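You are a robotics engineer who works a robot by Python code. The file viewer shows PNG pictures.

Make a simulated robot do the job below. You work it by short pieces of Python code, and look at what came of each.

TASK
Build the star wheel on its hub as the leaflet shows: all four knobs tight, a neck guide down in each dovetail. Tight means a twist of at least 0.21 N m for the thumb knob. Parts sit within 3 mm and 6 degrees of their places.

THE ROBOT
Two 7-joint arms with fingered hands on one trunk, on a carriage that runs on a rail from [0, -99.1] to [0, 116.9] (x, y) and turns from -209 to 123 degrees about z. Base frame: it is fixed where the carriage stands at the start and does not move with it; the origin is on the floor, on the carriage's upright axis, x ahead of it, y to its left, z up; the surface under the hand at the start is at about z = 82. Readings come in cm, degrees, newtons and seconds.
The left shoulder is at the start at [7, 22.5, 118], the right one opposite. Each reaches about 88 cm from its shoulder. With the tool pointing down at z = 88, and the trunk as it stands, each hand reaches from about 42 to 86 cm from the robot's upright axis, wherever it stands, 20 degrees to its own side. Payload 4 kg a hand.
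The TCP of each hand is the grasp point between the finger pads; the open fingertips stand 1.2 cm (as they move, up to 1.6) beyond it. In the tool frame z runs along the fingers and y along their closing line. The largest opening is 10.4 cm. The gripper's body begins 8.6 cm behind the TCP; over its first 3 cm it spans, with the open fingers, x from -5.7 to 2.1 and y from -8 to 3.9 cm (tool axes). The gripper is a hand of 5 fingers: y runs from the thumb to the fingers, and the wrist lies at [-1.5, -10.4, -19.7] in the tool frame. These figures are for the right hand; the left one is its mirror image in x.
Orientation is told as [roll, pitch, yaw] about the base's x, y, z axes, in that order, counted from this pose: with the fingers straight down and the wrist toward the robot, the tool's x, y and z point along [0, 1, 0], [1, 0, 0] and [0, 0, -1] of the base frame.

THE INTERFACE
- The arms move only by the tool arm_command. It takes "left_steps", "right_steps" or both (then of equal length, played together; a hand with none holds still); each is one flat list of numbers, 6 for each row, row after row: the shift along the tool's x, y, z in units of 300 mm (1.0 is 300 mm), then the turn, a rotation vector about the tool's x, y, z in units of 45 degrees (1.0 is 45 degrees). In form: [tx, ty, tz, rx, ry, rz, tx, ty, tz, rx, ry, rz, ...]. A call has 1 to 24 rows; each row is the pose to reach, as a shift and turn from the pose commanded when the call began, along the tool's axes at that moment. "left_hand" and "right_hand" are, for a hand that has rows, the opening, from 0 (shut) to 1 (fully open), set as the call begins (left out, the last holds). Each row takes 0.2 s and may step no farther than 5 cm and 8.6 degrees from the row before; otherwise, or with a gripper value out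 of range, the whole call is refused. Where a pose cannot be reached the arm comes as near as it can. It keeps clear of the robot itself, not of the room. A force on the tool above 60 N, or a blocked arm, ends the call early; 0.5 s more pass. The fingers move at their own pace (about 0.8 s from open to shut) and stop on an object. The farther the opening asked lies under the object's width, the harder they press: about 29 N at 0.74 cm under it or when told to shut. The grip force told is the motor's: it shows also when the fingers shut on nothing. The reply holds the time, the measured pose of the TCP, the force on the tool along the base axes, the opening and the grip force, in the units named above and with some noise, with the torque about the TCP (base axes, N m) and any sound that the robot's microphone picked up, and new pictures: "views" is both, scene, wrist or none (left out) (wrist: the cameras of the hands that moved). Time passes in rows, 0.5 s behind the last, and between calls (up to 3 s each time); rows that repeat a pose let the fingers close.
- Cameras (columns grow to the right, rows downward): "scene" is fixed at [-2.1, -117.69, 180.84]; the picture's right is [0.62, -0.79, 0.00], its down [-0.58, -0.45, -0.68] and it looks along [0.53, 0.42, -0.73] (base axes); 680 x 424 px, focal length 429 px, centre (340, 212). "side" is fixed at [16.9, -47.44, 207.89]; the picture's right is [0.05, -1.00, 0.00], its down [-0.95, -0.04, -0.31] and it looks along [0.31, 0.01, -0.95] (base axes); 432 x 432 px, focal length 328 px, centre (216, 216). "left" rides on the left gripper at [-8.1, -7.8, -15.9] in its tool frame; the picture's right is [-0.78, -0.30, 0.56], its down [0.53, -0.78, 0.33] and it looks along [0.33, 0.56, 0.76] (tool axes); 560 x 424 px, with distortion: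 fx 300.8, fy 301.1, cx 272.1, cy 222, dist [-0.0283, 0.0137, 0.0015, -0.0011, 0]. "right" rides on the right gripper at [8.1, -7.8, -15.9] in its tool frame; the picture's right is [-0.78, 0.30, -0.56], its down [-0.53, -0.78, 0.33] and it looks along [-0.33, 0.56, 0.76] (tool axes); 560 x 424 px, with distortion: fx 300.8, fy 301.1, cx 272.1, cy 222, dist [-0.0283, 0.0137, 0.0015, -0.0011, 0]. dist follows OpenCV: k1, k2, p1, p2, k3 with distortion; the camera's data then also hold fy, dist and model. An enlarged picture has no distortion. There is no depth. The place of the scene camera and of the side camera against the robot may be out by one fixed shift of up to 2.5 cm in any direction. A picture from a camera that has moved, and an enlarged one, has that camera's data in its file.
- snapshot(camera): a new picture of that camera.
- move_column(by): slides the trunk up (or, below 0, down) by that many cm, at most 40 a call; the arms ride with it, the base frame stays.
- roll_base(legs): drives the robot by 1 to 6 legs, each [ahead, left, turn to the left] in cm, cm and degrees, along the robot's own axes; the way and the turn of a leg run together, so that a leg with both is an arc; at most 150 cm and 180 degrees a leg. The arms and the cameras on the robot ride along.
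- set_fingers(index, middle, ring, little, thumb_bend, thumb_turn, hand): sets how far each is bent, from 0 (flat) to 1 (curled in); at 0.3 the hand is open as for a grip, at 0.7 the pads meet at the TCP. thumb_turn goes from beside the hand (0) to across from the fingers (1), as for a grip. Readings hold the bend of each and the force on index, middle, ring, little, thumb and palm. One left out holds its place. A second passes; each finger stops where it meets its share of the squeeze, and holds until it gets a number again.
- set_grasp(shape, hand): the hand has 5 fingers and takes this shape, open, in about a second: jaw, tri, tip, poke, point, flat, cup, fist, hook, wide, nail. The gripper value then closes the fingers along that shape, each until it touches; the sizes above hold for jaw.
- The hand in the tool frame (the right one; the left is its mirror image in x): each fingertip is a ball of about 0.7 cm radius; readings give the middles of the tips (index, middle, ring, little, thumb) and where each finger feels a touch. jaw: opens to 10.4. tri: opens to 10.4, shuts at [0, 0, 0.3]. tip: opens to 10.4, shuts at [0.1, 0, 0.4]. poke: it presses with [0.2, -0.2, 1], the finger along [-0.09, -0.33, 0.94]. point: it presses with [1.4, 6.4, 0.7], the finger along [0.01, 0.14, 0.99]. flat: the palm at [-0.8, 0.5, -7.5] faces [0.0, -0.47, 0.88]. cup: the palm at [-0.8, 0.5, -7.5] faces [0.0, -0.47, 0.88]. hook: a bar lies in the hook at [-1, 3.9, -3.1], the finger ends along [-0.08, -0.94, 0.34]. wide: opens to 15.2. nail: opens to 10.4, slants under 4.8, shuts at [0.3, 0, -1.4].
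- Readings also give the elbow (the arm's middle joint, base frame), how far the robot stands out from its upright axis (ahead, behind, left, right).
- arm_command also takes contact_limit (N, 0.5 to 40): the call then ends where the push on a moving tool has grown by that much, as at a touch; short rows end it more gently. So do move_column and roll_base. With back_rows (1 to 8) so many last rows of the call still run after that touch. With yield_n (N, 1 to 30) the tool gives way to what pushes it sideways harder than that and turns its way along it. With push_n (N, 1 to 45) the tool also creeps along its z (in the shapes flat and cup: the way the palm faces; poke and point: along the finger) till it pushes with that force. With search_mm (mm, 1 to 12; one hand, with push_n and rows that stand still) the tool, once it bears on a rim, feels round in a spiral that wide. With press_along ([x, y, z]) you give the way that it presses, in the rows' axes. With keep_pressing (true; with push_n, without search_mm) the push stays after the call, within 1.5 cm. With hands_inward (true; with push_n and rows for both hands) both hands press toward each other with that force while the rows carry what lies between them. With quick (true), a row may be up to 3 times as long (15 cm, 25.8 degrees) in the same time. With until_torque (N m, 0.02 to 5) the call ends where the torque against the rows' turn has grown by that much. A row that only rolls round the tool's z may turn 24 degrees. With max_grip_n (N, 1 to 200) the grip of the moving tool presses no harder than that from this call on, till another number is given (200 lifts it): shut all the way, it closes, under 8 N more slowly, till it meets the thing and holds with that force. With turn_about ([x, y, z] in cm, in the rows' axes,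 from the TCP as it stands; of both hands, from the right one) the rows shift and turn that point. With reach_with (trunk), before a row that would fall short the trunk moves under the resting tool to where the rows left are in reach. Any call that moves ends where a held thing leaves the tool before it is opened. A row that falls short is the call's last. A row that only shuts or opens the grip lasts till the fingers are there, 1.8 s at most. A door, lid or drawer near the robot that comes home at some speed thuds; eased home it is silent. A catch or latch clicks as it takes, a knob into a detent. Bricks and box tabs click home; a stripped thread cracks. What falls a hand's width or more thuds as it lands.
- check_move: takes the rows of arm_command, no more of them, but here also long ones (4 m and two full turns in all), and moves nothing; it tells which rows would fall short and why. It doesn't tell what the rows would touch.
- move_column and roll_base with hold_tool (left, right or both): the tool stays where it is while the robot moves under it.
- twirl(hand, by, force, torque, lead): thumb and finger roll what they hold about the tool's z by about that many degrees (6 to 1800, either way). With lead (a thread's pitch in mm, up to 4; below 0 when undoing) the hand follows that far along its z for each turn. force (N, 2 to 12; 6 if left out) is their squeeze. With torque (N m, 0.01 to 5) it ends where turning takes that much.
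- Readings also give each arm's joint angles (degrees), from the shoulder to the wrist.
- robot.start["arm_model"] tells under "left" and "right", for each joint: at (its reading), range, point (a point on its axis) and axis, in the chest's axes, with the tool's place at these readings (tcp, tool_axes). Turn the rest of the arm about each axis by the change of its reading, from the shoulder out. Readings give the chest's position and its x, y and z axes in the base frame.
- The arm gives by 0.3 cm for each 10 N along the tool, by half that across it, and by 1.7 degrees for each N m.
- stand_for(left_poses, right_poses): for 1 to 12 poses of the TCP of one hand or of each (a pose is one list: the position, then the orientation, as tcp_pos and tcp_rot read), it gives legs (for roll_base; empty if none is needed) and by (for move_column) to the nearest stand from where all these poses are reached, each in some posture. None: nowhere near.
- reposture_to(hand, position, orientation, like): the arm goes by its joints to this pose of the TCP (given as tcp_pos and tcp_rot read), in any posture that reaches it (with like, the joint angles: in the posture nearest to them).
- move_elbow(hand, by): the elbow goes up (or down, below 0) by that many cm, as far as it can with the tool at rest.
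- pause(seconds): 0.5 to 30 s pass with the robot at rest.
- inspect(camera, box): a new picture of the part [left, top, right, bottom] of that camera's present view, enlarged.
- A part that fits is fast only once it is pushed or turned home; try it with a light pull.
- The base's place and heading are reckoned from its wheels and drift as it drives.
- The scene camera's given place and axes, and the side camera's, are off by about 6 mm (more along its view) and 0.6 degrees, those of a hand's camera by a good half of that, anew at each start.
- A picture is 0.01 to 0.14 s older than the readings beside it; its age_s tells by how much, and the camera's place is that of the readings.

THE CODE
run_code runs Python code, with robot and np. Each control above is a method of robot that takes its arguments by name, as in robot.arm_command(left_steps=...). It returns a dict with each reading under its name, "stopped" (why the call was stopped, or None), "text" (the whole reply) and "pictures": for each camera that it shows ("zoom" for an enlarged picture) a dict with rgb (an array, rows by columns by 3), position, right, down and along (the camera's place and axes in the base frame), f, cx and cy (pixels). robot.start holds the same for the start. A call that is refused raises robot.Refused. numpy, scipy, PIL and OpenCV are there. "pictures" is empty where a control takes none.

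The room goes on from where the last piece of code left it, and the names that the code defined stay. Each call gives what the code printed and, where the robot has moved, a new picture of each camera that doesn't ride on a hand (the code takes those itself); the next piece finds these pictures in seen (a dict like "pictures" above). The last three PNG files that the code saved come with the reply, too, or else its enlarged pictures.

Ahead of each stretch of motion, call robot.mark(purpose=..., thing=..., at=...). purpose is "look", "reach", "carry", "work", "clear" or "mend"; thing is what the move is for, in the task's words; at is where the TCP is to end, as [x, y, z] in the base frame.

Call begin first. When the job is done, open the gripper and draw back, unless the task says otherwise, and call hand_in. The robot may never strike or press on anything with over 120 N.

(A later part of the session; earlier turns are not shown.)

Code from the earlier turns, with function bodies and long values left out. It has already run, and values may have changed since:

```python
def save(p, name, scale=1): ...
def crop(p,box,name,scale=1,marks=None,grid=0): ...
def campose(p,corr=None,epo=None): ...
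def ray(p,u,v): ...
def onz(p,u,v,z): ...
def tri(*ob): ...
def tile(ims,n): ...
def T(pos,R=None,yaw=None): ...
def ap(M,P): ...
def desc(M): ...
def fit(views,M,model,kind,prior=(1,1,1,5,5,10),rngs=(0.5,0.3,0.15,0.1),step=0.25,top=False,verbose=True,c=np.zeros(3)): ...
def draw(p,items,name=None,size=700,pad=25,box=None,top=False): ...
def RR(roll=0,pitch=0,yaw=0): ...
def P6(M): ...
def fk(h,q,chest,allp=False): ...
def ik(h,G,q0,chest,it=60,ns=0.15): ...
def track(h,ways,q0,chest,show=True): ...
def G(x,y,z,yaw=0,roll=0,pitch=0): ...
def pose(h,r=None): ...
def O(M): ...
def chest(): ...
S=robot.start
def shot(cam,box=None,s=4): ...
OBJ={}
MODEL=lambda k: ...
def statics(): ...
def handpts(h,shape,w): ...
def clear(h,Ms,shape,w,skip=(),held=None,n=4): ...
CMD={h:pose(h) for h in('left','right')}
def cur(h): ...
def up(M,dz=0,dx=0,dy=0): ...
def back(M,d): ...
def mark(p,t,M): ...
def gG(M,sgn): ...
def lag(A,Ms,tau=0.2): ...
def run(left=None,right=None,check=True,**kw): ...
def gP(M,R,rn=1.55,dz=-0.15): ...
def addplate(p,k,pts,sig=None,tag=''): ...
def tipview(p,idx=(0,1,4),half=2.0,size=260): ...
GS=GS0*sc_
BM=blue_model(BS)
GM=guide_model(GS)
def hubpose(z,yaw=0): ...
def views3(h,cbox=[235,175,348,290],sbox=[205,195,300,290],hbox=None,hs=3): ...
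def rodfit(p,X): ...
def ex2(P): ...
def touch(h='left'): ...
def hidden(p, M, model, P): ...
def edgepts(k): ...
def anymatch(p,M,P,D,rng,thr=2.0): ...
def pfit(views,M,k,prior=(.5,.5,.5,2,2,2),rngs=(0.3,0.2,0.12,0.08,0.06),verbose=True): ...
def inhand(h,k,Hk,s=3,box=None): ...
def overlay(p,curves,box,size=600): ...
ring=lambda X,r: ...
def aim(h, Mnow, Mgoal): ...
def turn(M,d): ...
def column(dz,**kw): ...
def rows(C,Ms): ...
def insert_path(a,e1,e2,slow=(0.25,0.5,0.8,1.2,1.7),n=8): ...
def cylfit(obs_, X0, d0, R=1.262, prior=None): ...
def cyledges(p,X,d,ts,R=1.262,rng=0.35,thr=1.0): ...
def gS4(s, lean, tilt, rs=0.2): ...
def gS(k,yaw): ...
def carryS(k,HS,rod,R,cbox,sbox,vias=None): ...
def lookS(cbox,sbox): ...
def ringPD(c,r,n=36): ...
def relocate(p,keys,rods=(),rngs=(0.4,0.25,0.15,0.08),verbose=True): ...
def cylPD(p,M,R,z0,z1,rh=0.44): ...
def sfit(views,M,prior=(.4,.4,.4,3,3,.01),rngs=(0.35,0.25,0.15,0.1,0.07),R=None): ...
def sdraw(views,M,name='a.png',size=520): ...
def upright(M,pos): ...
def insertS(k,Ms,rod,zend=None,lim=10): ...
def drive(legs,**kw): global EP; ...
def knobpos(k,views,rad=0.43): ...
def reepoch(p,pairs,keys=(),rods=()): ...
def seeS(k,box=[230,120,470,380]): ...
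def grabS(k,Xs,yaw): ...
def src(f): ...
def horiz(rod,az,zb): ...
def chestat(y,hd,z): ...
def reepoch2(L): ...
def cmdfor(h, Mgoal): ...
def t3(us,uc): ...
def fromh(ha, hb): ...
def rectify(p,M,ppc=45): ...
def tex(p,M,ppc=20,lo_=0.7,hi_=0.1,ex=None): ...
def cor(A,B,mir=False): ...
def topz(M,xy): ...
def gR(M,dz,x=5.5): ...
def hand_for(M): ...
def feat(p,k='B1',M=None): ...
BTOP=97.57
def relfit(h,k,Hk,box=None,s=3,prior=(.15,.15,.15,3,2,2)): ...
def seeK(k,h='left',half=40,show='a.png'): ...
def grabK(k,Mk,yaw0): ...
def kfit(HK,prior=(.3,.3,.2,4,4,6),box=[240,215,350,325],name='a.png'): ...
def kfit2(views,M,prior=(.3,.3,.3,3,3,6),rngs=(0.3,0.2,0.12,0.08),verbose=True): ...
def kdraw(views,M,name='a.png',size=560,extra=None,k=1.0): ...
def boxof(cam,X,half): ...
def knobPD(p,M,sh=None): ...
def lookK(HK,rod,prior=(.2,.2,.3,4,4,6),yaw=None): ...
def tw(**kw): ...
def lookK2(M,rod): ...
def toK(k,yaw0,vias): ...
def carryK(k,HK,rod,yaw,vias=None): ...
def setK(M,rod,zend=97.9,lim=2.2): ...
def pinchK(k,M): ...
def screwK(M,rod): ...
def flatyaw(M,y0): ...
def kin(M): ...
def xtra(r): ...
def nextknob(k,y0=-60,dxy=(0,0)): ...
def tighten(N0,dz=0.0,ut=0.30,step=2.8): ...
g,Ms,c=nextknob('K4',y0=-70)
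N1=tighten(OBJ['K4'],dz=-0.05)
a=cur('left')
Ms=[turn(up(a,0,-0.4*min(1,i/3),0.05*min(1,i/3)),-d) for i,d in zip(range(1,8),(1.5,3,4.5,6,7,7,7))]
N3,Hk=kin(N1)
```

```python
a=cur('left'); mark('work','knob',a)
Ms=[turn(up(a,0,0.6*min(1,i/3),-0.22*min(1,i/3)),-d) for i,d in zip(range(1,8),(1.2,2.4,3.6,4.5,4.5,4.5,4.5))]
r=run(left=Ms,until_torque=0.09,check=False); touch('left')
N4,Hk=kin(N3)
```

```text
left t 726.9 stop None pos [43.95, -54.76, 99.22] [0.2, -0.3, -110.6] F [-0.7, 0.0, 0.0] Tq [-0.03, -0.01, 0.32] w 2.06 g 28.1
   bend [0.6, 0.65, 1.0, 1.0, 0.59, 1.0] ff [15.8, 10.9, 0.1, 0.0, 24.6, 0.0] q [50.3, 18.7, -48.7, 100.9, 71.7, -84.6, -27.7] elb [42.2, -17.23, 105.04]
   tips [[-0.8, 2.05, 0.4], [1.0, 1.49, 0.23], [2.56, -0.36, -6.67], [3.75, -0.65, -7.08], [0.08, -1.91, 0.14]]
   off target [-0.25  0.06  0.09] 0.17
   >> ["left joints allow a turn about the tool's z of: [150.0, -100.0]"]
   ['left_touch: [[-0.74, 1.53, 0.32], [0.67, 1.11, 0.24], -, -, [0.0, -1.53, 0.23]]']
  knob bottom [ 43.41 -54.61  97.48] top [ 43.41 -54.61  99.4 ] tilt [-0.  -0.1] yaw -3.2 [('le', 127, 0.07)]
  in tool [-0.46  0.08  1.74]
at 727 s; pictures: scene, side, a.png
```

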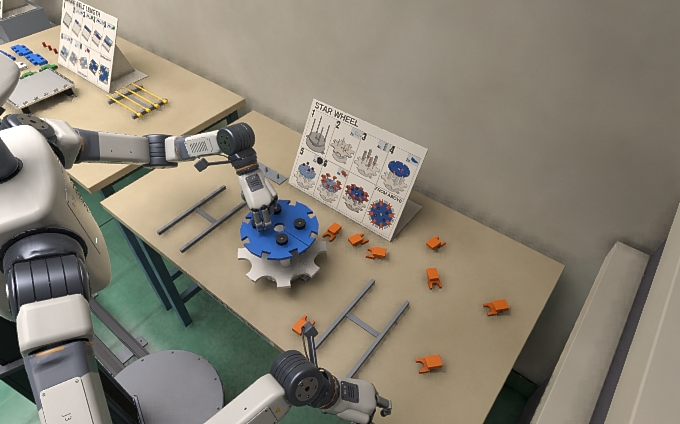

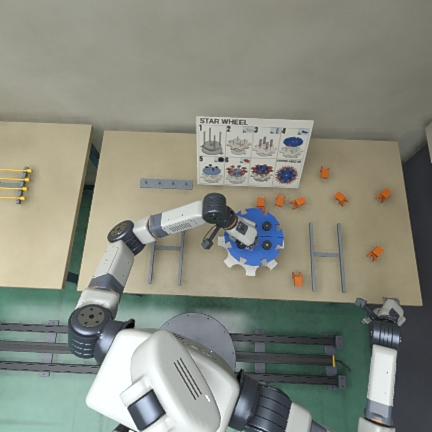

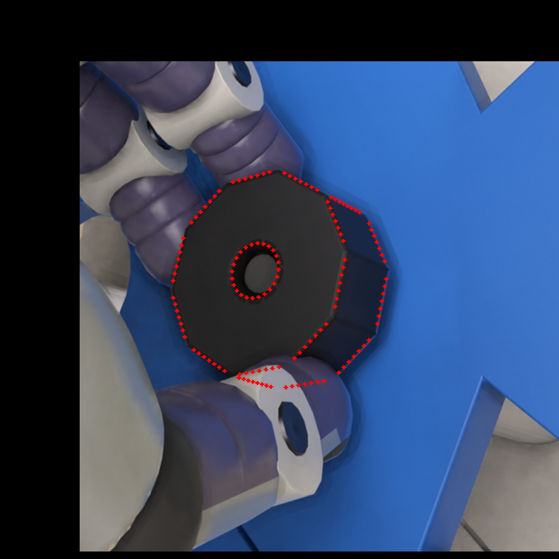

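```python
OBJ['K4']=T(OBJ['K4'][:3,3],yaw=-3.2)
print(GS)
for pr in GM: print(type(pr), [np.round(x,2).tolist() if isinstance(x,np.ndarray) else x for x in pr])
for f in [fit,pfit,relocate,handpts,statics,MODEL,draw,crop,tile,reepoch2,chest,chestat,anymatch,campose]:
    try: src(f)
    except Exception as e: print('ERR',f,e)
for k in OBJ: print(k,desc(OBJ[k]))
```

```text
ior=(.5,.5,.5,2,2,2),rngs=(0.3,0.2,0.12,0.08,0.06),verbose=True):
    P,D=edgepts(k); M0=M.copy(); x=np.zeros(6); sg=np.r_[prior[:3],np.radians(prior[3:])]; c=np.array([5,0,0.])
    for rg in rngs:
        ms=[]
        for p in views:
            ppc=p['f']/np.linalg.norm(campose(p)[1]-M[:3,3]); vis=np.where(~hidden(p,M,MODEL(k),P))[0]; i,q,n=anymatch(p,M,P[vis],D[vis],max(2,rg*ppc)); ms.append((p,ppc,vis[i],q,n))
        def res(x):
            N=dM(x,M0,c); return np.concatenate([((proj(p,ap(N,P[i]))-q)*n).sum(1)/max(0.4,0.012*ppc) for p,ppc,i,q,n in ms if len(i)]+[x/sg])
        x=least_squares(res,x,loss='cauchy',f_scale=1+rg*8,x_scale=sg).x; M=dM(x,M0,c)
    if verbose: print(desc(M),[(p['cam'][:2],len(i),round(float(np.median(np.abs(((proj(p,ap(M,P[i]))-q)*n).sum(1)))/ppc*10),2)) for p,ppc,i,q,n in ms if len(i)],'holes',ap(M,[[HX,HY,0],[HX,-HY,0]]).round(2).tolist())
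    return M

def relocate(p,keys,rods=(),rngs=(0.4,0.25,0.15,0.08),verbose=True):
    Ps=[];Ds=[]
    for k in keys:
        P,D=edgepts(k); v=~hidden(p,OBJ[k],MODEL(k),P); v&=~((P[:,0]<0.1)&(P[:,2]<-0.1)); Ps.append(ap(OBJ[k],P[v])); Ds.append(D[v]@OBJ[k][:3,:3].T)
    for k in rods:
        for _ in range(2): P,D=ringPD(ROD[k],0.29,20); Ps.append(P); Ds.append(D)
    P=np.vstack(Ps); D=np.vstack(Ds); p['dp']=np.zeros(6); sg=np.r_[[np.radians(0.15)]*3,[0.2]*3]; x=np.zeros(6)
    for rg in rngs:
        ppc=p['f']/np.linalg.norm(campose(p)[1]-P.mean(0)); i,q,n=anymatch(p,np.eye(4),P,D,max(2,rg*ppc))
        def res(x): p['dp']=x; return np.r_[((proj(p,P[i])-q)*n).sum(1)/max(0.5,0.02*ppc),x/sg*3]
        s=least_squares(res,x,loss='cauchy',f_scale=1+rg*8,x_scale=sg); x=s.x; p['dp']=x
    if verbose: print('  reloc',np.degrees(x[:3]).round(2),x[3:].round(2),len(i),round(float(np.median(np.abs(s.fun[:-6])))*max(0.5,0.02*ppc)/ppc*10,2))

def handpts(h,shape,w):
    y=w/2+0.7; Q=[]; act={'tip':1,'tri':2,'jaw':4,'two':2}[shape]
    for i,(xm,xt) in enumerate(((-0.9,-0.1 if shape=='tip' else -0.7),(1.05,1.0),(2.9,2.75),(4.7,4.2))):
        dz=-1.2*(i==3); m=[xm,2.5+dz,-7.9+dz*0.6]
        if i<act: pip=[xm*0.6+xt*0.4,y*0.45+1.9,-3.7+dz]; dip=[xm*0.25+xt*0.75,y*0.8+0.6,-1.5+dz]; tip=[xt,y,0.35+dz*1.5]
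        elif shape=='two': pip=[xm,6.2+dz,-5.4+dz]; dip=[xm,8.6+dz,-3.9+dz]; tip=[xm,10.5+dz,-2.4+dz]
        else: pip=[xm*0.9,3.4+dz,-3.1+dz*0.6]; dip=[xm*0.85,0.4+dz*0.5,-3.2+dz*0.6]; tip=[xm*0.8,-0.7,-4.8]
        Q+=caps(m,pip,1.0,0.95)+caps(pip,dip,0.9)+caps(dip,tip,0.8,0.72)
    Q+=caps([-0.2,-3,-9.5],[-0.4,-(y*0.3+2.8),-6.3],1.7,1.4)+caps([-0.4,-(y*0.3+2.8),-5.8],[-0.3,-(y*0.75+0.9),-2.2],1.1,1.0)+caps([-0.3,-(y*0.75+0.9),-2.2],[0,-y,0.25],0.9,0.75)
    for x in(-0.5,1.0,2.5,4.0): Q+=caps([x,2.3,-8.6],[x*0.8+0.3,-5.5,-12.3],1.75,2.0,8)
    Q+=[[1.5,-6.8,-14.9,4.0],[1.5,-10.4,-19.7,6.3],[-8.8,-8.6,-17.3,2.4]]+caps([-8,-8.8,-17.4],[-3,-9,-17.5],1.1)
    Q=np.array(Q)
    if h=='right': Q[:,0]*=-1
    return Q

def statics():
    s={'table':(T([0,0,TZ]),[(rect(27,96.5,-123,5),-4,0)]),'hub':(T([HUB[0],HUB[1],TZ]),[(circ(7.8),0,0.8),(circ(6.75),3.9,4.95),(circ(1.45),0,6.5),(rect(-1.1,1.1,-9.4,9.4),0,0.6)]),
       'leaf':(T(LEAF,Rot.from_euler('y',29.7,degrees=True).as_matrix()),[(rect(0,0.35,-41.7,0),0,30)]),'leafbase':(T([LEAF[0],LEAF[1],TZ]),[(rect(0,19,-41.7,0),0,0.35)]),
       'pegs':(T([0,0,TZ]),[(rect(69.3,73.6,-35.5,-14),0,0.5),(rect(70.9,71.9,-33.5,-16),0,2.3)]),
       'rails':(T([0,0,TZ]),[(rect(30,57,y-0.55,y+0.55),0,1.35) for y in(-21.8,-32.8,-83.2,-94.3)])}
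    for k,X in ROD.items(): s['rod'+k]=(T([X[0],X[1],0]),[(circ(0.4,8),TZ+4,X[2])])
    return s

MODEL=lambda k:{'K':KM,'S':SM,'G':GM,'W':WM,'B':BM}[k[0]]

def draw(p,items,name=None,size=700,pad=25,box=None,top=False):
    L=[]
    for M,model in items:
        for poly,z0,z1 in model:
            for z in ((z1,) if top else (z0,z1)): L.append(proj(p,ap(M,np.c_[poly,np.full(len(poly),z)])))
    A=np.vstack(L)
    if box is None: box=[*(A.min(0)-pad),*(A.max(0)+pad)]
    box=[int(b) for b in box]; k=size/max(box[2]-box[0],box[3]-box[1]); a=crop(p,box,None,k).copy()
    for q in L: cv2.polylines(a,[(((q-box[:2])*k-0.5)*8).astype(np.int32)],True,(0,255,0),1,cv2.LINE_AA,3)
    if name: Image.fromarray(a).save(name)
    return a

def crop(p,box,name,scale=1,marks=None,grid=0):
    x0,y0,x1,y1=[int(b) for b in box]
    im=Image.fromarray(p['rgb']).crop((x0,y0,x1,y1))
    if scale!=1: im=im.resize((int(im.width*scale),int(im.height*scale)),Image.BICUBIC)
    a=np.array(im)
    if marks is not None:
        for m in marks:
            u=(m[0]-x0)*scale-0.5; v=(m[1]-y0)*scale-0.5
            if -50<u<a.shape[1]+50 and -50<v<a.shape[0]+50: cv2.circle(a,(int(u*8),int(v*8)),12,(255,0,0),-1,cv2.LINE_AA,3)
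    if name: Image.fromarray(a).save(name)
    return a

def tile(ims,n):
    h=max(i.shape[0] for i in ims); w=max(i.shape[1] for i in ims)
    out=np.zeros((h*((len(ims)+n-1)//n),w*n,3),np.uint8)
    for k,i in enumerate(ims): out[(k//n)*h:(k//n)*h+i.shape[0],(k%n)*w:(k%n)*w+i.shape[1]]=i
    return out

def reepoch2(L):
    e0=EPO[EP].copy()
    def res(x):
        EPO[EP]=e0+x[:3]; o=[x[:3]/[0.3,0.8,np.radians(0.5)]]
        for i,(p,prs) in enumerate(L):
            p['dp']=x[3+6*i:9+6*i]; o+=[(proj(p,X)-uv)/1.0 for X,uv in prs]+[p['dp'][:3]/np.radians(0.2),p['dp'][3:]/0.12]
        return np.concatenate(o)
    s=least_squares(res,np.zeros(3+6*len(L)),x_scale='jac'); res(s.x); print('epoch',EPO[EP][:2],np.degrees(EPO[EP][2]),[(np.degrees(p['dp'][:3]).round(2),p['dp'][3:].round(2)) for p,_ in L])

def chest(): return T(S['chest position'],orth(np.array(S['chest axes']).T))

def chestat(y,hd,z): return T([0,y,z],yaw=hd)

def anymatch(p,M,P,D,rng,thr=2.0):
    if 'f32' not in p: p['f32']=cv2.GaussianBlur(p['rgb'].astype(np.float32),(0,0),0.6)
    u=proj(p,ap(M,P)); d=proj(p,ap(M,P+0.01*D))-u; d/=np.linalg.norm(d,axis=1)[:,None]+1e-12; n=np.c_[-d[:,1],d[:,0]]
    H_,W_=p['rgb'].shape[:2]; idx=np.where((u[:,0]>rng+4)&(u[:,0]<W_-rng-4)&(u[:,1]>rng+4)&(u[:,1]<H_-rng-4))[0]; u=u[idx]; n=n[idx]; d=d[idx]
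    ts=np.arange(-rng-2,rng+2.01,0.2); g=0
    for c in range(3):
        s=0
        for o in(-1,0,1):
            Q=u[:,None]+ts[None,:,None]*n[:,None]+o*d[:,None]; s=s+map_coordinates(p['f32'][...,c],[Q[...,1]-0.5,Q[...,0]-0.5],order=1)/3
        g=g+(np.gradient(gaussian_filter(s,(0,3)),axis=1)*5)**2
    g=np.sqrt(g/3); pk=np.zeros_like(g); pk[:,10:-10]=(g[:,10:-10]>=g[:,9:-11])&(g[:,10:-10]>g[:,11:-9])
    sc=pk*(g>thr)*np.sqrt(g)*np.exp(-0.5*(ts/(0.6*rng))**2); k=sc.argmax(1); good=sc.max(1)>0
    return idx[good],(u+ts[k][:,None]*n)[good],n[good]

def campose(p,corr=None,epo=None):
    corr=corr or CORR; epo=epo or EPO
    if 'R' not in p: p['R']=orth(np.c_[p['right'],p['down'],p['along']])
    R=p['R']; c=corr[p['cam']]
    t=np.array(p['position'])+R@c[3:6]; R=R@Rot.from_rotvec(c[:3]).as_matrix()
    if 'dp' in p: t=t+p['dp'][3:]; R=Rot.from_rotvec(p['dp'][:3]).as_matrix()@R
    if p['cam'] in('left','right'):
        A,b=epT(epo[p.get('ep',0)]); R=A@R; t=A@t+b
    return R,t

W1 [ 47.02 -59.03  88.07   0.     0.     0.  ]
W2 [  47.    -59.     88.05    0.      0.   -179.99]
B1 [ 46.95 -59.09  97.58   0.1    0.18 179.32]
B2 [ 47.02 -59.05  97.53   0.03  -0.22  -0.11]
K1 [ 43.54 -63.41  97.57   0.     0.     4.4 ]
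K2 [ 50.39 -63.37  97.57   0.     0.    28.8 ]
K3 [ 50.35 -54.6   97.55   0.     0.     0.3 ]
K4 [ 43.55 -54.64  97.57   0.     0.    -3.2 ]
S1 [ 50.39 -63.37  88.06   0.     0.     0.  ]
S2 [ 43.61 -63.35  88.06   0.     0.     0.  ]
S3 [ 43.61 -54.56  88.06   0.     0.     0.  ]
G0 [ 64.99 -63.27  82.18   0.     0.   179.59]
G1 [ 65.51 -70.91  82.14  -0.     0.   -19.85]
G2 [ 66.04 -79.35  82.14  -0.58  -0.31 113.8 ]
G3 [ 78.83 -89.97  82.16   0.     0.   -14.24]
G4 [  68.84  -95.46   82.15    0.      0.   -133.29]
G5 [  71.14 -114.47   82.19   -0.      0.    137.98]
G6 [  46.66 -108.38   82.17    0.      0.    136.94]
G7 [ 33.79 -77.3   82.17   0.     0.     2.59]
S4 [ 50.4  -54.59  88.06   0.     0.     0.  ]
at 727 s; pictures: none, as the robot has not moved
```

```python
print(GS)
for pr in GM: print([np.round(x,2).tolist() if isinstance(x,np.ndarray) else x for x in pr])
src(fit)
print([np.round(BM[0][0],2).tolist()], BM[0][1:],len(BM))
p=shot('scene',[280,90,440,250],6); save(p,'a.png')
q=shot('side',[190,110,320,200],6); save(q,'b.png',1.5)
z=shot('scene',[310,210,530,390],6); save(z,'c.png')
```

```text
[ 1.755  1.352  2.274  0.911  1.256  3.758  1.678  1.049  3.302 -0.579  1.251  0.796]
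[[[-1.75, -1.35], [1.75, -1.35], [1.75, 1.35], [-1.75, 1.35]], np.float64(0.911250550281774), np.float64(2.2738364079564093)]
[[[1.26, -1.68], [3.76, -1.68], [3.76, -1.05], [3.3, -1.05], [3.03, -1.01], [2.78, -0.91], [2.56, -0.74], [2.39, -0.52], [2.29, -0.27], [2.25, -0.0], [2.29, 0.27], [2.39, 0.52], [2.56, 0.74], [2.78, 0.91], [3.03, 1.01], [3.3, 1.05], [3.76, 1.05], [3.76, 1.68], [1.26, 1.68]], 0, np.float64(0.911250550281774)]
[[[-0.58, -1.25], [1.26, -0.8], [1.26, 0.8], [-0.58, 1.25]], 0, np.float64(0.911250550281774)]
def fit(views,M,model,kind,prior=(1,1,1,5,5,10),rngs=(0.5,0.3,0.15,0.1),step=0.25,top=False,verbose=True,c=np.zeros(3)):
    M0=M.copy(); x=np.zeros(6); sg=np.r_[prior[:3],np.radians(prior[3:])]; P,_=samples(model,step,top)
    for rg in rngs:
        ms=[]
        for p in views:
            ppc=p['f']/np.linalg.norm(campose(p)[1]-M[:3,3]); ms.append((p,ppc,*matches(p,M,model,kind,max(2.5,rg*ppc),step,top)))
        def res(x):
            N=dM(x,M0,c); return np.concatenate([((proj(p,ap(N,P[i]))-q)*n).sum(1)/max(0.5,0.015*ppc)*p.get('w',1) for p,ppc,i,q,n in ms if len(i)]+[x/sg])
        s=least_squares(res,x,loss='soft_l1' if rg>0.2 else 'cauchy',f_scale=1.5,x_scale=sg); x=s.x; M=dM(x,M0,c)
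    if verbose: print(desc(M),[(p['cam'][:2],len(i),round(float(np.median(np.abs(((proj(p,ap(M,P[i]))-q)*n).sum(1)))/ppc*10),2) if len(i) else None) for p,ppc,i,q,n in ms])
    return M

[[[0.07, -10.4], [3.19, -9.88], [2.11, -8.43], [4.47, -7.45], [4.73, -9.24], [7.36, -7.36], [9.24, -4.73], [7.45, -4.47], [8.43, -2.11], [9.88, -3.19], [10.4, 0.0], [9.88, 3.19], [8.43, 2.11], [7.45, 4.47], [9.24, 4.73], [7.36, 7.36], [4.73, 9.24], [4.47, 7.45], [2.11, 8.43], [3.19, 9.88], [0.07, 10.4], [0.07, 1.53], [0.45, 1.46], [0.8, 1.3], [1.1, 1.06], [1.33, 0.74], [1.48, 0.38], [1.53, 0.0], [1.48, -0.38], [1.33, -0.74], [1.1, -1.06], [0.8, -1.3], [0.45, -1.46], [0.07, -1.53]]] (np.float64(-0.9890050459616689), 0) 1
at 727 s; pictures: a.png, b.png, c.png
```

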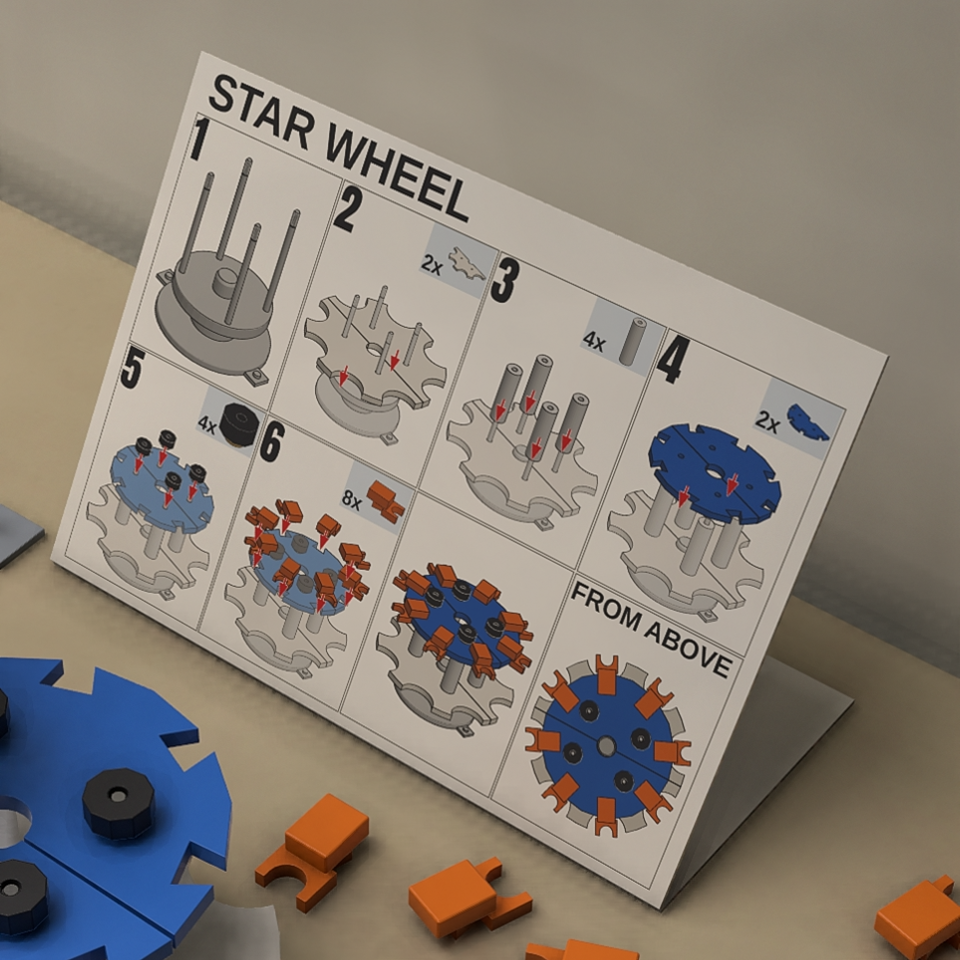

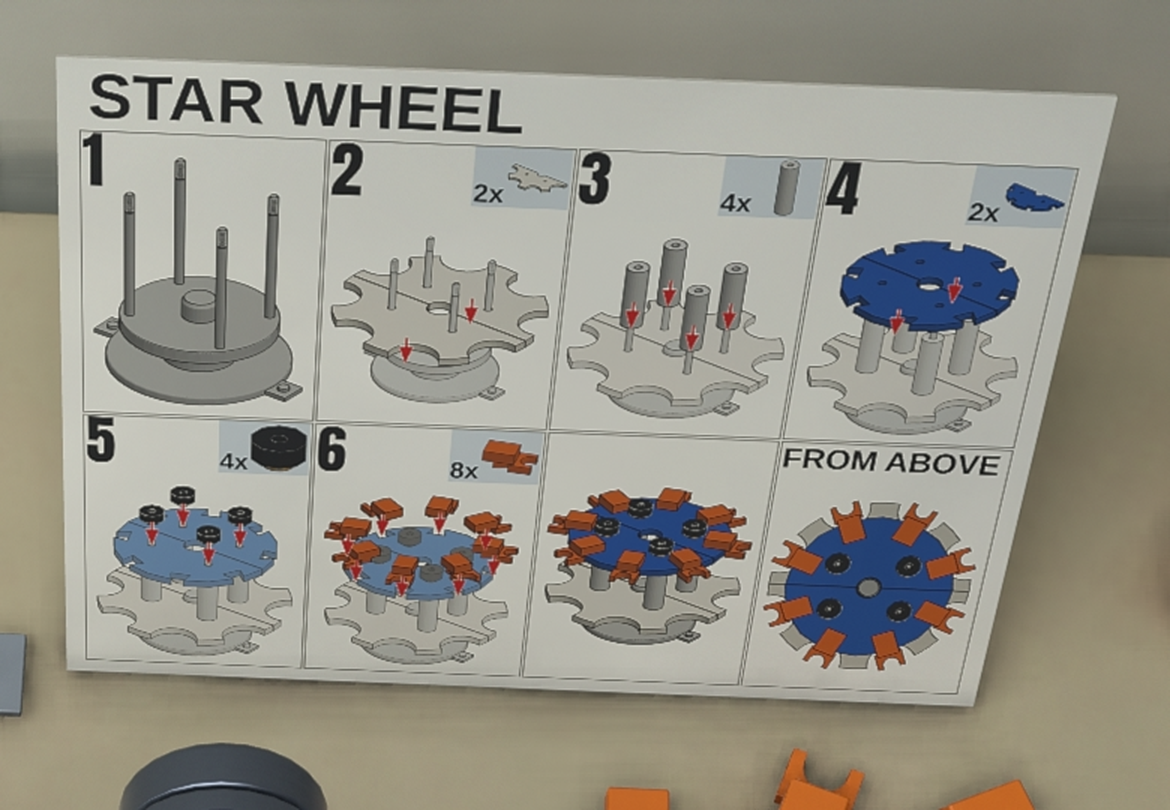

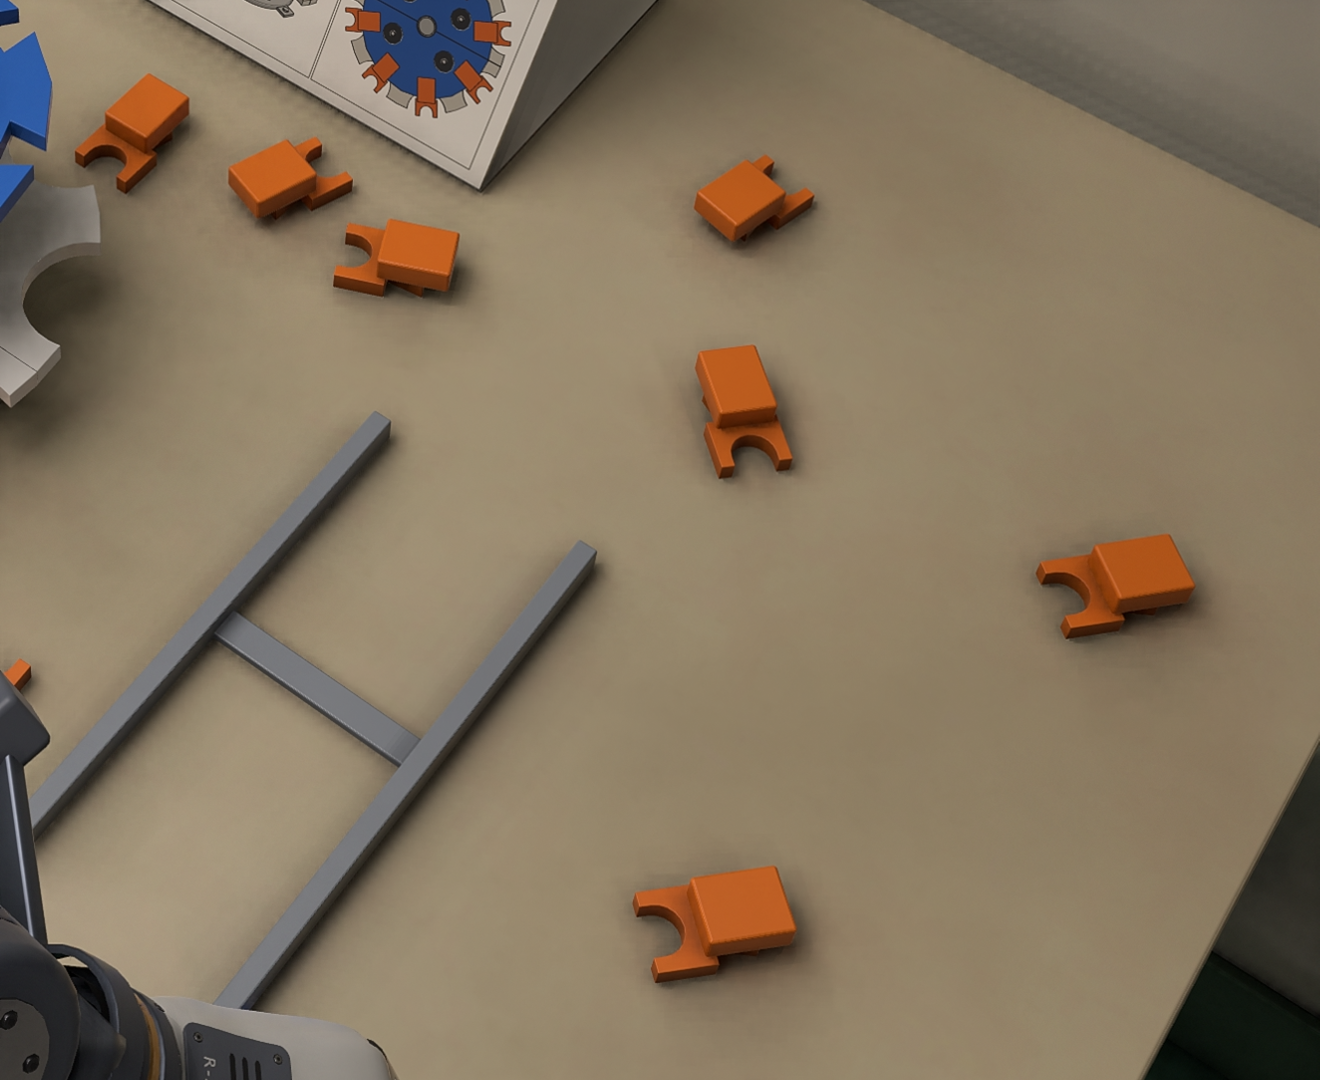

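```python
AM=robot.start['arm_model']['right']
HC=np.array([46.99,-59.06]); GZ=2.1
def gG(M,sgn,gz=None): return M@T([-0.25,0,gz or GZ],RR(0,0,90*sgn))
def slotnom(az): return T([HC[0]+9.2*np.cos(np.radians(az)),HC[1]+9.2*np.sin(np.radians(az)),BTOP-0.91],yaw=az)
def hyaw(M): return (desc(M)[5]-90+180)%360-180
for k in ['G%d'%i for i in range(8)]:
    for s in (1,-1):
        g=gG(OBJ[k],s); print(k,s,'yaw',round(hyaw(g)),clear('right',[g,up(g,3),up(g,8),up(g,14)],'tri',4.3,skip=(k,'table'),n=2))
for az in np.arange(8)*45-157.5:
    for s in (1,-1):
        g=gG(slotnom(az),s); print(az,s,'yaw',round(hyaw(g)),clear('right',[g,up(g,3)],'tri',4.3,skip=('B1','B2'),n=2))
```

```text
G0 1 yaw -90 [(2.02, 'W1', 0, [-4.0, -0.2, -3.9]), (2.18, 'G1', 0, [-1.0, 2.9, -0.3])]
G0 -1 yaw 90 [(2.21, 'G1', 0, [0.1, -2.9, -0.4]), (4.06, 'W1', 0, [0.8, 3.2, -3.7])]
G1 1 yaw 70 [(1.73, 'G2', 0, [-0.0, -2.8, 0.2]), (2.52, 'G0', 0, [0.7, 2.9, -0.3])]
G1 -1 yaw -110 [(1.26, 'G2', 0, [0.7, 2.8, 0.4]), (2.71, 'G0', 0, [0.1, -2.9, -0.4])]
G2 1 yaw -156 [(2.04, 'leaf', 0, [-1.5, -10.4, -19.7]), (3.12, 'leafbase', 0, [-0.0, -2.8, 0.2])]
G2 -1 yaw 24 [(2.72, 'leaf', 0, [-1.0, 2.8, 0.4]), (2.79, 'leafbase', 0, [-1.0, 2.8, 0.4])]
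G3 1 yaw 76 [(6.22, 'G4', 0, [0.3, -3.0, -2.2]), (6.99, 'leaf', 1, [0.8, 3.2, -3.7])]
G3 -1 yaw -104 [(-2.11, 'leaf', 0, [-1.5, -10.4, -19.7]), (4.77, 'G4', 0, [-2.6, 3.4, -3.1])]
G4 1 yaw -43 [(7.02, 'G3', 0, [0.7, 2.9, -1.5]), (9.21, 'rails', 0, [-0.0, -2.8, 0.2])]
G4 -1 yaw 137 [(5.48, 'G3', 0, [-4.0, -0.2, -3.9]), (8.75, 'rails', 0, [0.7, 2.8, 0.4])]
G5 1 yaw -132 [(20.13, 'rails', 0, [-4.0, -0.2, -3.9]), (21.59, 'leaf', 0, [-1.5, -10.4, -19.7])]
G5 -1 yaw 48 [(22.46, 'rails', 0, [0.7, 2.9, -1.5]), (32.1, 'leaf', 0, [0.8, 3.2, -3.7])]
G6 1 yaw -133 [(10.88, 'rails', 0, [-0.0, -2.8, 0.2]), (28.38, 'leaf', 0, [-1.5, -10.4, -19.7])]
G6 -1 yaw 47 [(10.42, 'rails', 0, [0.7, 2.9, -1.5]), (35.37, 'leaf', 0, [-2.6, 3.4, -3.1])]
G7 1 yaw 93 [(1.8, 'rails', 0, [-0.0, -2.8, 0.2]), (5.02, 'W2', 0, [-2.6, 3.4, -3.1])]
G7 -1 yaw -87 [(1.6, 'B1', 0, [8.8, -8.6, -17.3]), (1.77, 'rails', 0, [-1.0, 2.8, 0.4])]
-157.5 1 yaw -68 [(1.11, 'K1', 0, [0.7, 2.9, -0.9]), (2.18, 'S2', 0, [0.7, 2.8, 0.4])]
-157.5 -1 yaw 112 [(1.85, 'K1', 0, [-0.0, -2.8, 0.2]), (2.77, 'S2', 0, [-0.0, -2.8, 0.2])]
-112.5 1 yaw -22 [(1.37, 'K1', 0, [0.2, -2.9, -1.0]), (2.56, 'S2', 0, [-0.0, -2.8, 0.2])]
-112.5 -1 yaw 158 [(0.6, 'K1', 0, [-1.0, 2.9, -0.9]), (1.84, 'S2', 0, [-1.0, 2.8, 0.4])]
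-67.5 1 yaw 22 [(0.91, 'K2', 0, [0.7, 2.9, -0.9]), (2.01, 'S1', 0, [0.7, 2.8, 0.4])]
-67.5 -1 yaw -158 [(1.59, 'K2', 0, [-0.0, -2.8, 0.2]), (2.46, 'rodFR', 0, [-2.5, 0.4, -3.2])]
-22.5 1 yaw 68 [(1.71, 'K2', 0, [0.2, -2.9, -1.0]), (2.75, 'S1', 0, [-0.0, -2.8, 0.2])]
-22.5 -1 yaw -112 [(0.9, 'K2', 0, [-1.0, 2.9, -0.9]), (1.94, 'S1', 0, [-1.0, 2.8, 0.4])]
22.5 1 yaw 112 [(1.14, 'K3', 0, [0.7, 2.9, -0.9]), (2.11, 'S4', 0, [0.7, 2.8, 0.4])]
22.5 -1 yaw -68 [(1.88, 'K3', 0, [-0.0, -2.8, 0.2]), (2.69, 'S4', 0, [-0.0, -2.8, 0.2])]
67.5 1 yaw 158 [(1.37, 'K3', 0, [0.2, -2.9, -1.0]), (2.44, 'S4', 0, [-0.0, -2.8, 0.2])]
67.5 -1 yaw -22 [(0.6, 'K3', 0, [-1.0, 2.9, -0.9]), (1.74, 'rodFL', 0, [-1.0, 2.9, -0.3])]
112.5 1 yaw -158 [(0.8, 'K4', 0, [0.7, 2.9, -0.9]), (1.93, 'S3', 0, [0.7, 2.8, 0.4])]
112.5 -1 yaw 22 [(1.49, 'K4', 0, [-0.0, -2.8, 0.2]), (2.36, 'rodNL', 0, [-2.5, 0.4, -3.2])]
157.5 1 yaw -112 [(1.61, 'K4', 0, [0.2, -2.9, -1.0]), (2.7, 'S3', 0, [-0.0, -2.8, 0.2])]
157.5 -1 yaw 68 [(0.81, 'K4', 0, [-1.0, 2.9, -0.9]), (1.9, 'S3', 0, [-1.0, 2.8, 0.4])]
at 727 s; pictures: none, as the robot has not moved
```

```python
PLAN=[('G7',1,22.5),('G0',-1,-157.5),('G1',1,-22.5),('G3',1,-67.5),('G5',-1,157.5),('G6',-1,112.5),('G2',-1,67.5),('G4',1,-112.5)]
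poses=[]
for k,s,az in PLAN: poses+=[gG(OBJ[k],s),gG(slotnom(az),s)]
def wr(M): return ap(M,[-1.5,-10.4,-19.7])
res=[]
for y in np.arange(-55,-99,-4):
    for hd in np.arange(0,61,5):
        for z in (118,121,125,129,133):
            sh=ap(chestat(y,hd,z),[7,-22.5,0]); d=np.array([np.linalg.norm(wr(M)-sh) for M in poses+[up(M,4) for M in poses]])
            res.append((min(65.7-d.max(),d.min()-27),y,hd,z,d.min(),d.max()))
res.sort(reverse=True)
for r_ in res[:25]: print(np.round(r_,1))
print([r_ for r_ in res if r_[3]==125 and r_[2]<=20][:6])
print(robot.stand_for(right_poses=[P6(O(M)).tolist() if hasattr(P6(O(M)),'tolist') else P6(O(M)) for M in poses[:12]]))
```

```text
[  3.7 -95.   60.  133.   30.7  61.7]
[  3.5 -95.   45.  129.   31.1  62.2]
[  3.4 -95.   55.  133.   31.8  62.3]
[  3.1 -91.   55.  133.   30.1  62.3]
[  3.1 -95.   50.  129.   30.1  61.2]
[  2.8 -91.   35.  125.   29.8  62.7]
[  2.8 -91.   50.  133.   31.2  62.9]
[  2.8 -91.   40.  129.   30.8  62.9]
[  2.7 -95.   50.  133.   33.   63. ]
[  2.7 -87.   50.  133.   29.8  63. ]
[  2.4 -91.   45.  129.   29.4  61.9]
[  2.3 -91.   60.  133.   29.3  61.9]
[  2.  -91.   45.  133.   32.3  63.7]
[  2.  -87.   45.  133.   30.8  63.7]
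[  2.  -87.   55.  133.   29.   62.5]
[  1.9 -83.   50.  133.   28.9  63.4]
[  1.9 -87.   30.  125.   29.3  63.8]
[  1.9 -87.   40.  129.   28.9  62.9]
[  1.9 -95.   40.  129.   31.2  63.8]
[  1.8 -95.   45.  133.   33.9  63.9]
[  1.8 -91.   30.  121.   28.8  63.1]
[  1.7 -83.   45.  133.   29.7  64. ]
[  1.7 -87.   35.  129.   30.3  64. ]
[  1.7 -95.   55.  129.   28.7  60.5]
[  1.7 -83.   35.  129.   28.7  64. ]
[(np.float64(-0.9313416643352497), np.int64(-83), np.int64(20), 125, np.float64(30.66356870709133), np.float64(66.63134166433525)), (np.float64(-0.9679873254710571), np.int64(-79), np.int64(20), 125, np.float64(29.040037935775512), np.float64(66.66798732547106)), (np.float64(-1.1345034390889026), np.int64(-87), np.int64(20), 125, np.float64(32.69839580771112), np.float64(66.8345034390889)), (np.float64(-1.2440466066173883), np.int64(-75), np.int64(20), 125, np.float64(27.899698220017562), np.float64(66.94404660661739)), (np.float64(-1.5753001324393665), np.int64(-91), np.int64(20), 125, np.float64(32.41179137604191), np.float64(67.27530013243937)), (np.float64(-1.7565802432109052), np.int64(-71), np.int64(20), 125, np.float64(27.30315949161967), np.float64(67.45658024321091))]
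{'stopped': None, 'text': 'legs: [[14.76, -39.62, 0.0], [0.0, 0.0, 60.0]]\nby: 0.0', 'legs': [[14.76, -39.62, 0.0], [0.0, 0.0, 60.0]], 'by': 0.0, 'pictures': {}}
at 727 s; pictures: scene, side
```

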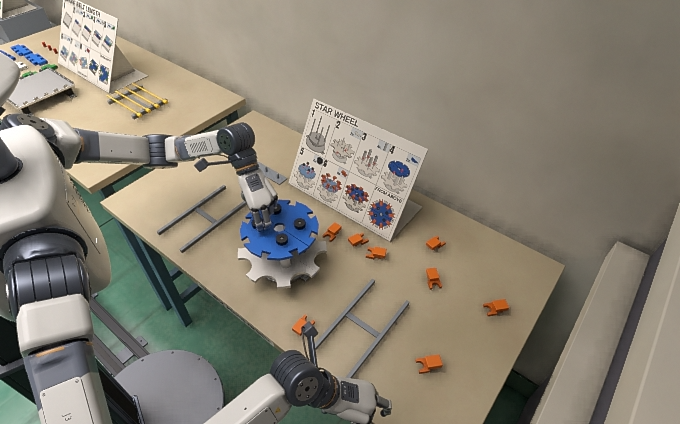

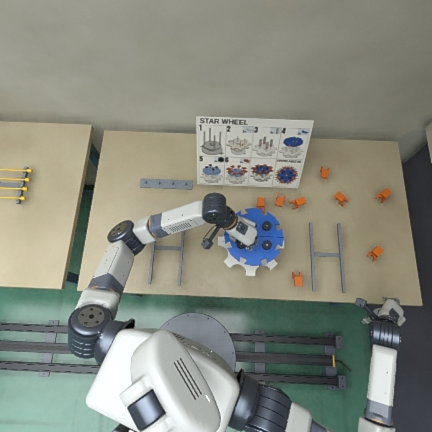

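```python
Sc=shot('scene',[460,160,680,424],4); Sd=shot('side',[340,60,432,432],4); save(Sc,'a.png'); save(Sd,'b.png')
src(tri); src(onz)
q0=S['right_joint angles']
for (y,hd,z) in [(-88,33,125),(-82,35,125),(-78,40,127)]:
    print('STAND',y,hd,z)
    ch=chestat(y,hd,z); q=np.array([10,60,20,100,40,-80,0.])
    st=G(36,-92,95,60); q,e1,e2=ik('right',st,q0,ch,120); print(q.round(0),e1,e2)
    ways=[]
    for M in poses: ways+=[T([M[0,3],M[1,3],102],M[:3,:3]),M,T([M[0,3],M[1,3],102],M[:3,:3])]
    out=track('right',ways,q,ch,show=False)
    for i,M in enumerate(poses):
        qq=out[3*i+1]; E,J=fk('right',qq,ch,True); print('  ',PLAN[i//2][0 if i%2==0 else 2],qq.round(0),'err',round(np.linalg.norm(E[:3,3]-M[:3,3]),2),'elb',J[3][0].round(0))
```

```text
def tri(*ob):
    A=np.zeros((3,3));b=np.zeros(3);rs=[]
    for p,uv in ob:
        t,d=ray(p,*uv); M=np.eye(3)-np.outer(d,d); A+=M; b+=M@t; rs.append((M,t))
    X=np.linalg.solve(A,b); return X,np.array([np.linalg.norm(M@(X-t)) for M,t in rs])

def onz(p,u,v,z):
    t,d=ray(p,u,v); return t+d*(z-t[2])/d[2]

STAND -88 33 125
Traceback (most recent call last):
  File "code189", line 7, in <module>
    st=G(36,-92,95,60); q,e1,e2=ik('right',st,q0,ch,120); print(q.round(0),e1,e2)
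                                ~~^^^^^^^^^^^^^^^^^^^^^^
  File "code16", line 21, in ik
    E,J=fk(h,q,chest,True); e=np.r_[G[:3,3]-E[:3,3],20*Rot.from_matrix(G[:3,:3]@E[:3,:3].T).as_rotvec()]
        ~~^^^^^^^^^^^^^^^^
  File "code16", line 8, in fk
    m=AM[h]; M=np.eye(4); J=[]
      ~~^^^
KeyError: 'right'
at 727 s; pictures: a.png, b.png
```

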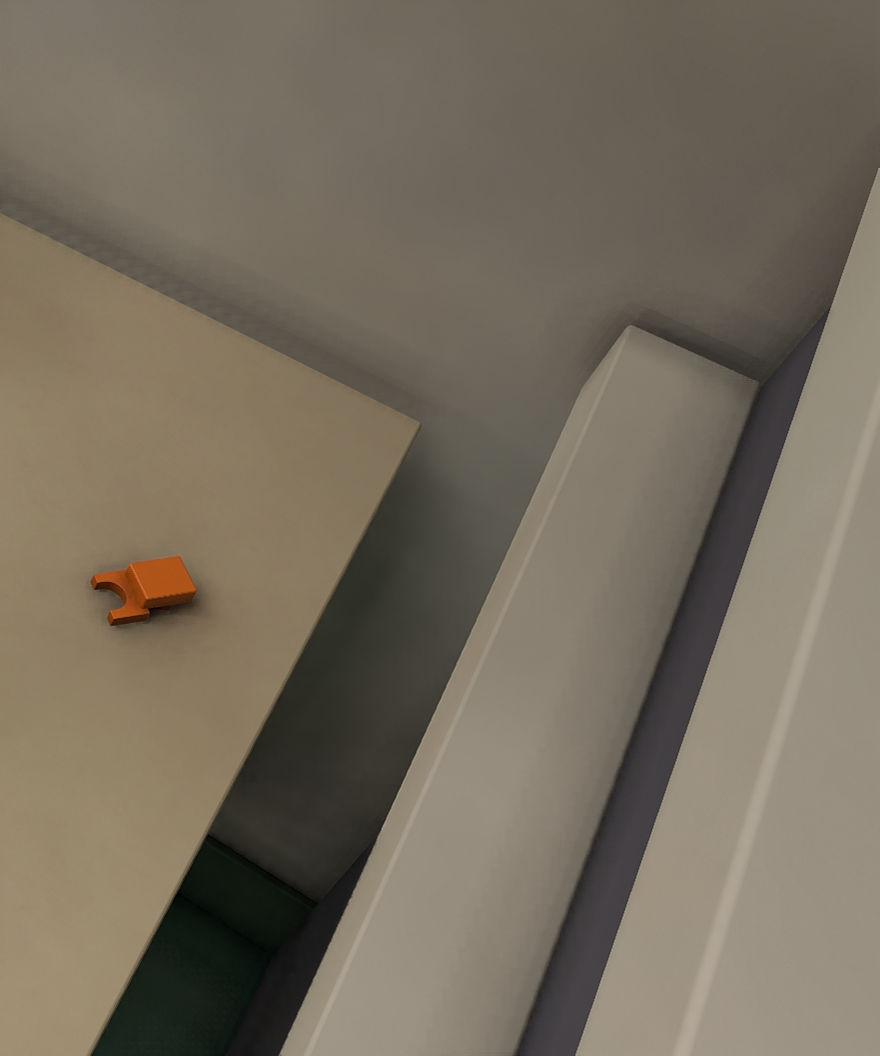

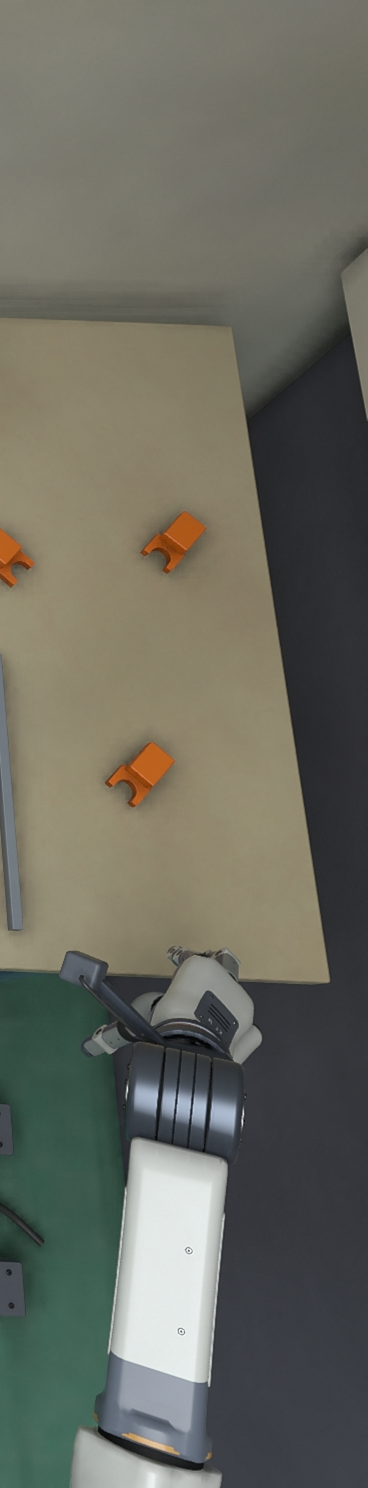

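```python
AM=robot.start['arm_model']
print('check fk',desc(fk('right',S['right_joint angles'],chest())),desc(pose('right')))
X,e=tri((Sc,(631,326)),(Sd,(366,248))); print('sill top corner',X,e)
X2,e=tri((Sc,(582,390)),(Sd,(342,272))); print('sill lower corner',X2,e)
print('sill at wall',onz(Sc,758,383,X[2]),onz(Sc,518,1054,X[2]),'edge',onz(Sc,308,1054,X[2]))
print('floor corner',onz(Sc,270,950,0))
for uv in [(878,170),(578,1054),(878,410),(682,1054)]:
    t,d=ray(Sc,*uv); print(uv,[ (t+d*(y-t[1])/d[1]).round(0).tolist() for y in (-135,-140,-145,-150)])
q0=S['right_joint angles']
def trystand(y,hd,z,poses):
    print('STAND',y,hd,z)
    ch=chestat(y,hd,z)
    st=G(36,-92,95,60); q,e1,e2=ik('right',st,q0,ch,120); print(q.round(0),round(e1,2),round(e2,2))
    ways=[]
    for M in poses: ways+=[T([M[0,3],M[1,3],102],M[:3,:3]),M,T([M[0,3],M[1,3],102],M[:3,:3])]
    out=track('right',ways,q,ch,show=False)
    for i,M in enumerate(poses):
        qq=out[3*i+1]; E,J=fk('right',qq,ch,True); print('  ',PLAN[i//2][0 if i%2==0 else 2],qq.round(0),'err',round(np.linalg.norm(E[:3,3]-M[:3,3]),2),'elb',J[3][0].round(0))
for st in [(-88,33,125),(-78,40,127)]: trystand(*st,poses)
```

```text
check fk [  23.97 -101.6    91.59 -179.93    0.23   40.  ] [  23.94 -101.58   91.55  180.      0.2    39.8 ]
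sill top corner [  98.545 -130.774   95.854] [0.869 0.869]
sill lower corner [  98.516 -131.038   90.18 ] [0.114 0.114]
sill at wall [  99.793 -138.905   95.854] [  48.418 -139.085   95.854] edge [  42.189 -131.208   95.854]
floor corner [  99.323 -138.524    0.   ]
(878, 170) [[91.0, -135.0, 120.0], [119.0, -140.0, 101.0], [147.0, -145.0, 82.0], [175.0, -150.0, 63.0]]
(578, 1054) [[36.0, -135.0, 120.0], [47.0, -140.0, 101.0], [59.0, -145.0, 82.0], [70.0, -150.0, 63.0]]
(878, 410) [[62.0, -135.0, 129.0], [81.0, -140.0, 113.0], [101.0, -145.0, 97.0], [120.0, -150.0, 81.0]]
(682, 1054) [[32.0, -135.0, 129.0], [42.0, -140.0, 113.0], [53.0, -145.0, 97.0], [63.0, -150.0, 80.0]]
STAND -88 33 125
[-39.  51.  17. 144.  48. -68.  11.] 7.27 8.96
   G7 [ 24.  52. -64. 131.  37. -54.  11.] err 0.0 elb [  41. -119.  105.]
   22.5 [ 70.  20. -65.  66.  90. -70. -42.] err 0.0 elb [ 49. -95. 115.]
   G0 [ 57.  25. -60.  55.  82. -54. -42.] err 0.0 elb [ 48. -99. 109.]
   -157.5 [ 65.  33. -71. 110.  77. -64.  -9.] err 0.0 elb [  50. -103.  113.]
   G1 [ 53.  41. -66.  77.  69. -45.  -8.] err 0.0 elb [  48. -109.  109.]
   -22.5 [ 67.  37. -70.  98.  58. -64.  25.] err 0.0 elb [  51. -104.  115.]
   G3 [ 52.  44. -46.  42.  95. -60. -65.] err 0.0 elb [  48. -111.  110.]
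   -67.5 [ 80.  36. -91. 115.  43. -88.  92.] err 0.0 elb [  52. -103.  120.]
   G5 [ 39.  85. -74.  72. 137. -29. -61.] err 0.0 elb [  39. -129.  122.]
   157.5 [ 73.  21. -83. 108.  46. -73.  54.] err 0.0 elb [ 50. -95. 116.]
   G6 [  66.  108. -120.  125.   12.  -12.   58.] err 0.0 elb [  29. -135.  128.]
   112.5 [-66. 147.  63. 108.  58. -65. 115.] err 21.13 elb [  50. -102.  136.]
   G2 [-66. 147.  19.  97.  26. -28. 129.] err 6.88 elb [  51. -103.  135.]
   67.5 [-66. 147.  64.  96.  75. -80. 141.] err 25.12 elb [  50. -102.  136.]
   G4 [-66. 147.  12.  93.  72. -48. 146.] err 4.47 elb [  51. -104.  135.]
   -112.5 [-66. 147.  62. 119.  76. -88. 152.] err 11.18 elb [  50. -102.  136.]
STAND -78 40 127
[-47.   2.  57. 144.  71. -86. -42.] 2.97 5.08
   G7 [-39.  45.  -2. 137.  47. -53. -25.] err 0.0 elb [  25. -118.  107.]
   22.5 [ 54.  45. -51.  91.  88. -72. -39.] err 0.0 elb [ 51. -95. 113.]
   G0 [ 41.  49. -51.  75.  86. -51. -43.] err 0.0 elb [ 48. -99. 110.]
   -157.5 [ 48.  59. -59. 129.  77. -61. -11.] err 0.0 elb [  49. -103.  115.]
   G1 [ 36.  64. -57.  89.  77. -36. -14.] err 0.0 elb [  47. -107.  114.]
   -22.5 [ 50.  63. -57. 116.  59. -59.  23.] err 0.0 elb [  49. -105.  117.]
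   G3 [ 32.  59. -29.  43. 103. -63. -77.] err 0.0 elb [  47. -105.  112.]
   -67.5 [ 56.  62. -71. 134.  34. -90.  86.] err 0.0 elb [  50. -104.  118.]
   G5 [ 102.   97. -147.   60.  164.  -36.  -90.] err 1.14 elb [  40. -118.  125.]
   157.5 [ 67.  46. -83. 131.  40. -73.  60.] err 0.0 elb [ 52. -93. 117.]
   G6 [  81.  129. -134.  111.  143.  -13.  -84.] err 0.0 elb [  22. -125.  129.]
   112.5 [-61. 147.  23. 128. 164.  49. -15.] err 4.55 elb [ 51. -88. 139.]
   G2 [-66. 146.  -8. 103. 164.  31.  -4.] err 1.88 elb [ 52. -89. 137.]
   67.5 [-66. 147.  56. 105.  76. -82. 145.] err 11.39 elb [ 52. -86. 138.]
   G4 [-66. 128.   0.  97.  55. -45. 151.] err 0.13 elb [ 52. -98. 134.]
   -112.5 [-66. 147.  49. 133.  72. -89. 163.] err 1.88 elb [ 52. -86. 138.]
at 727 s; pictures: none, as the robot has not moved
```

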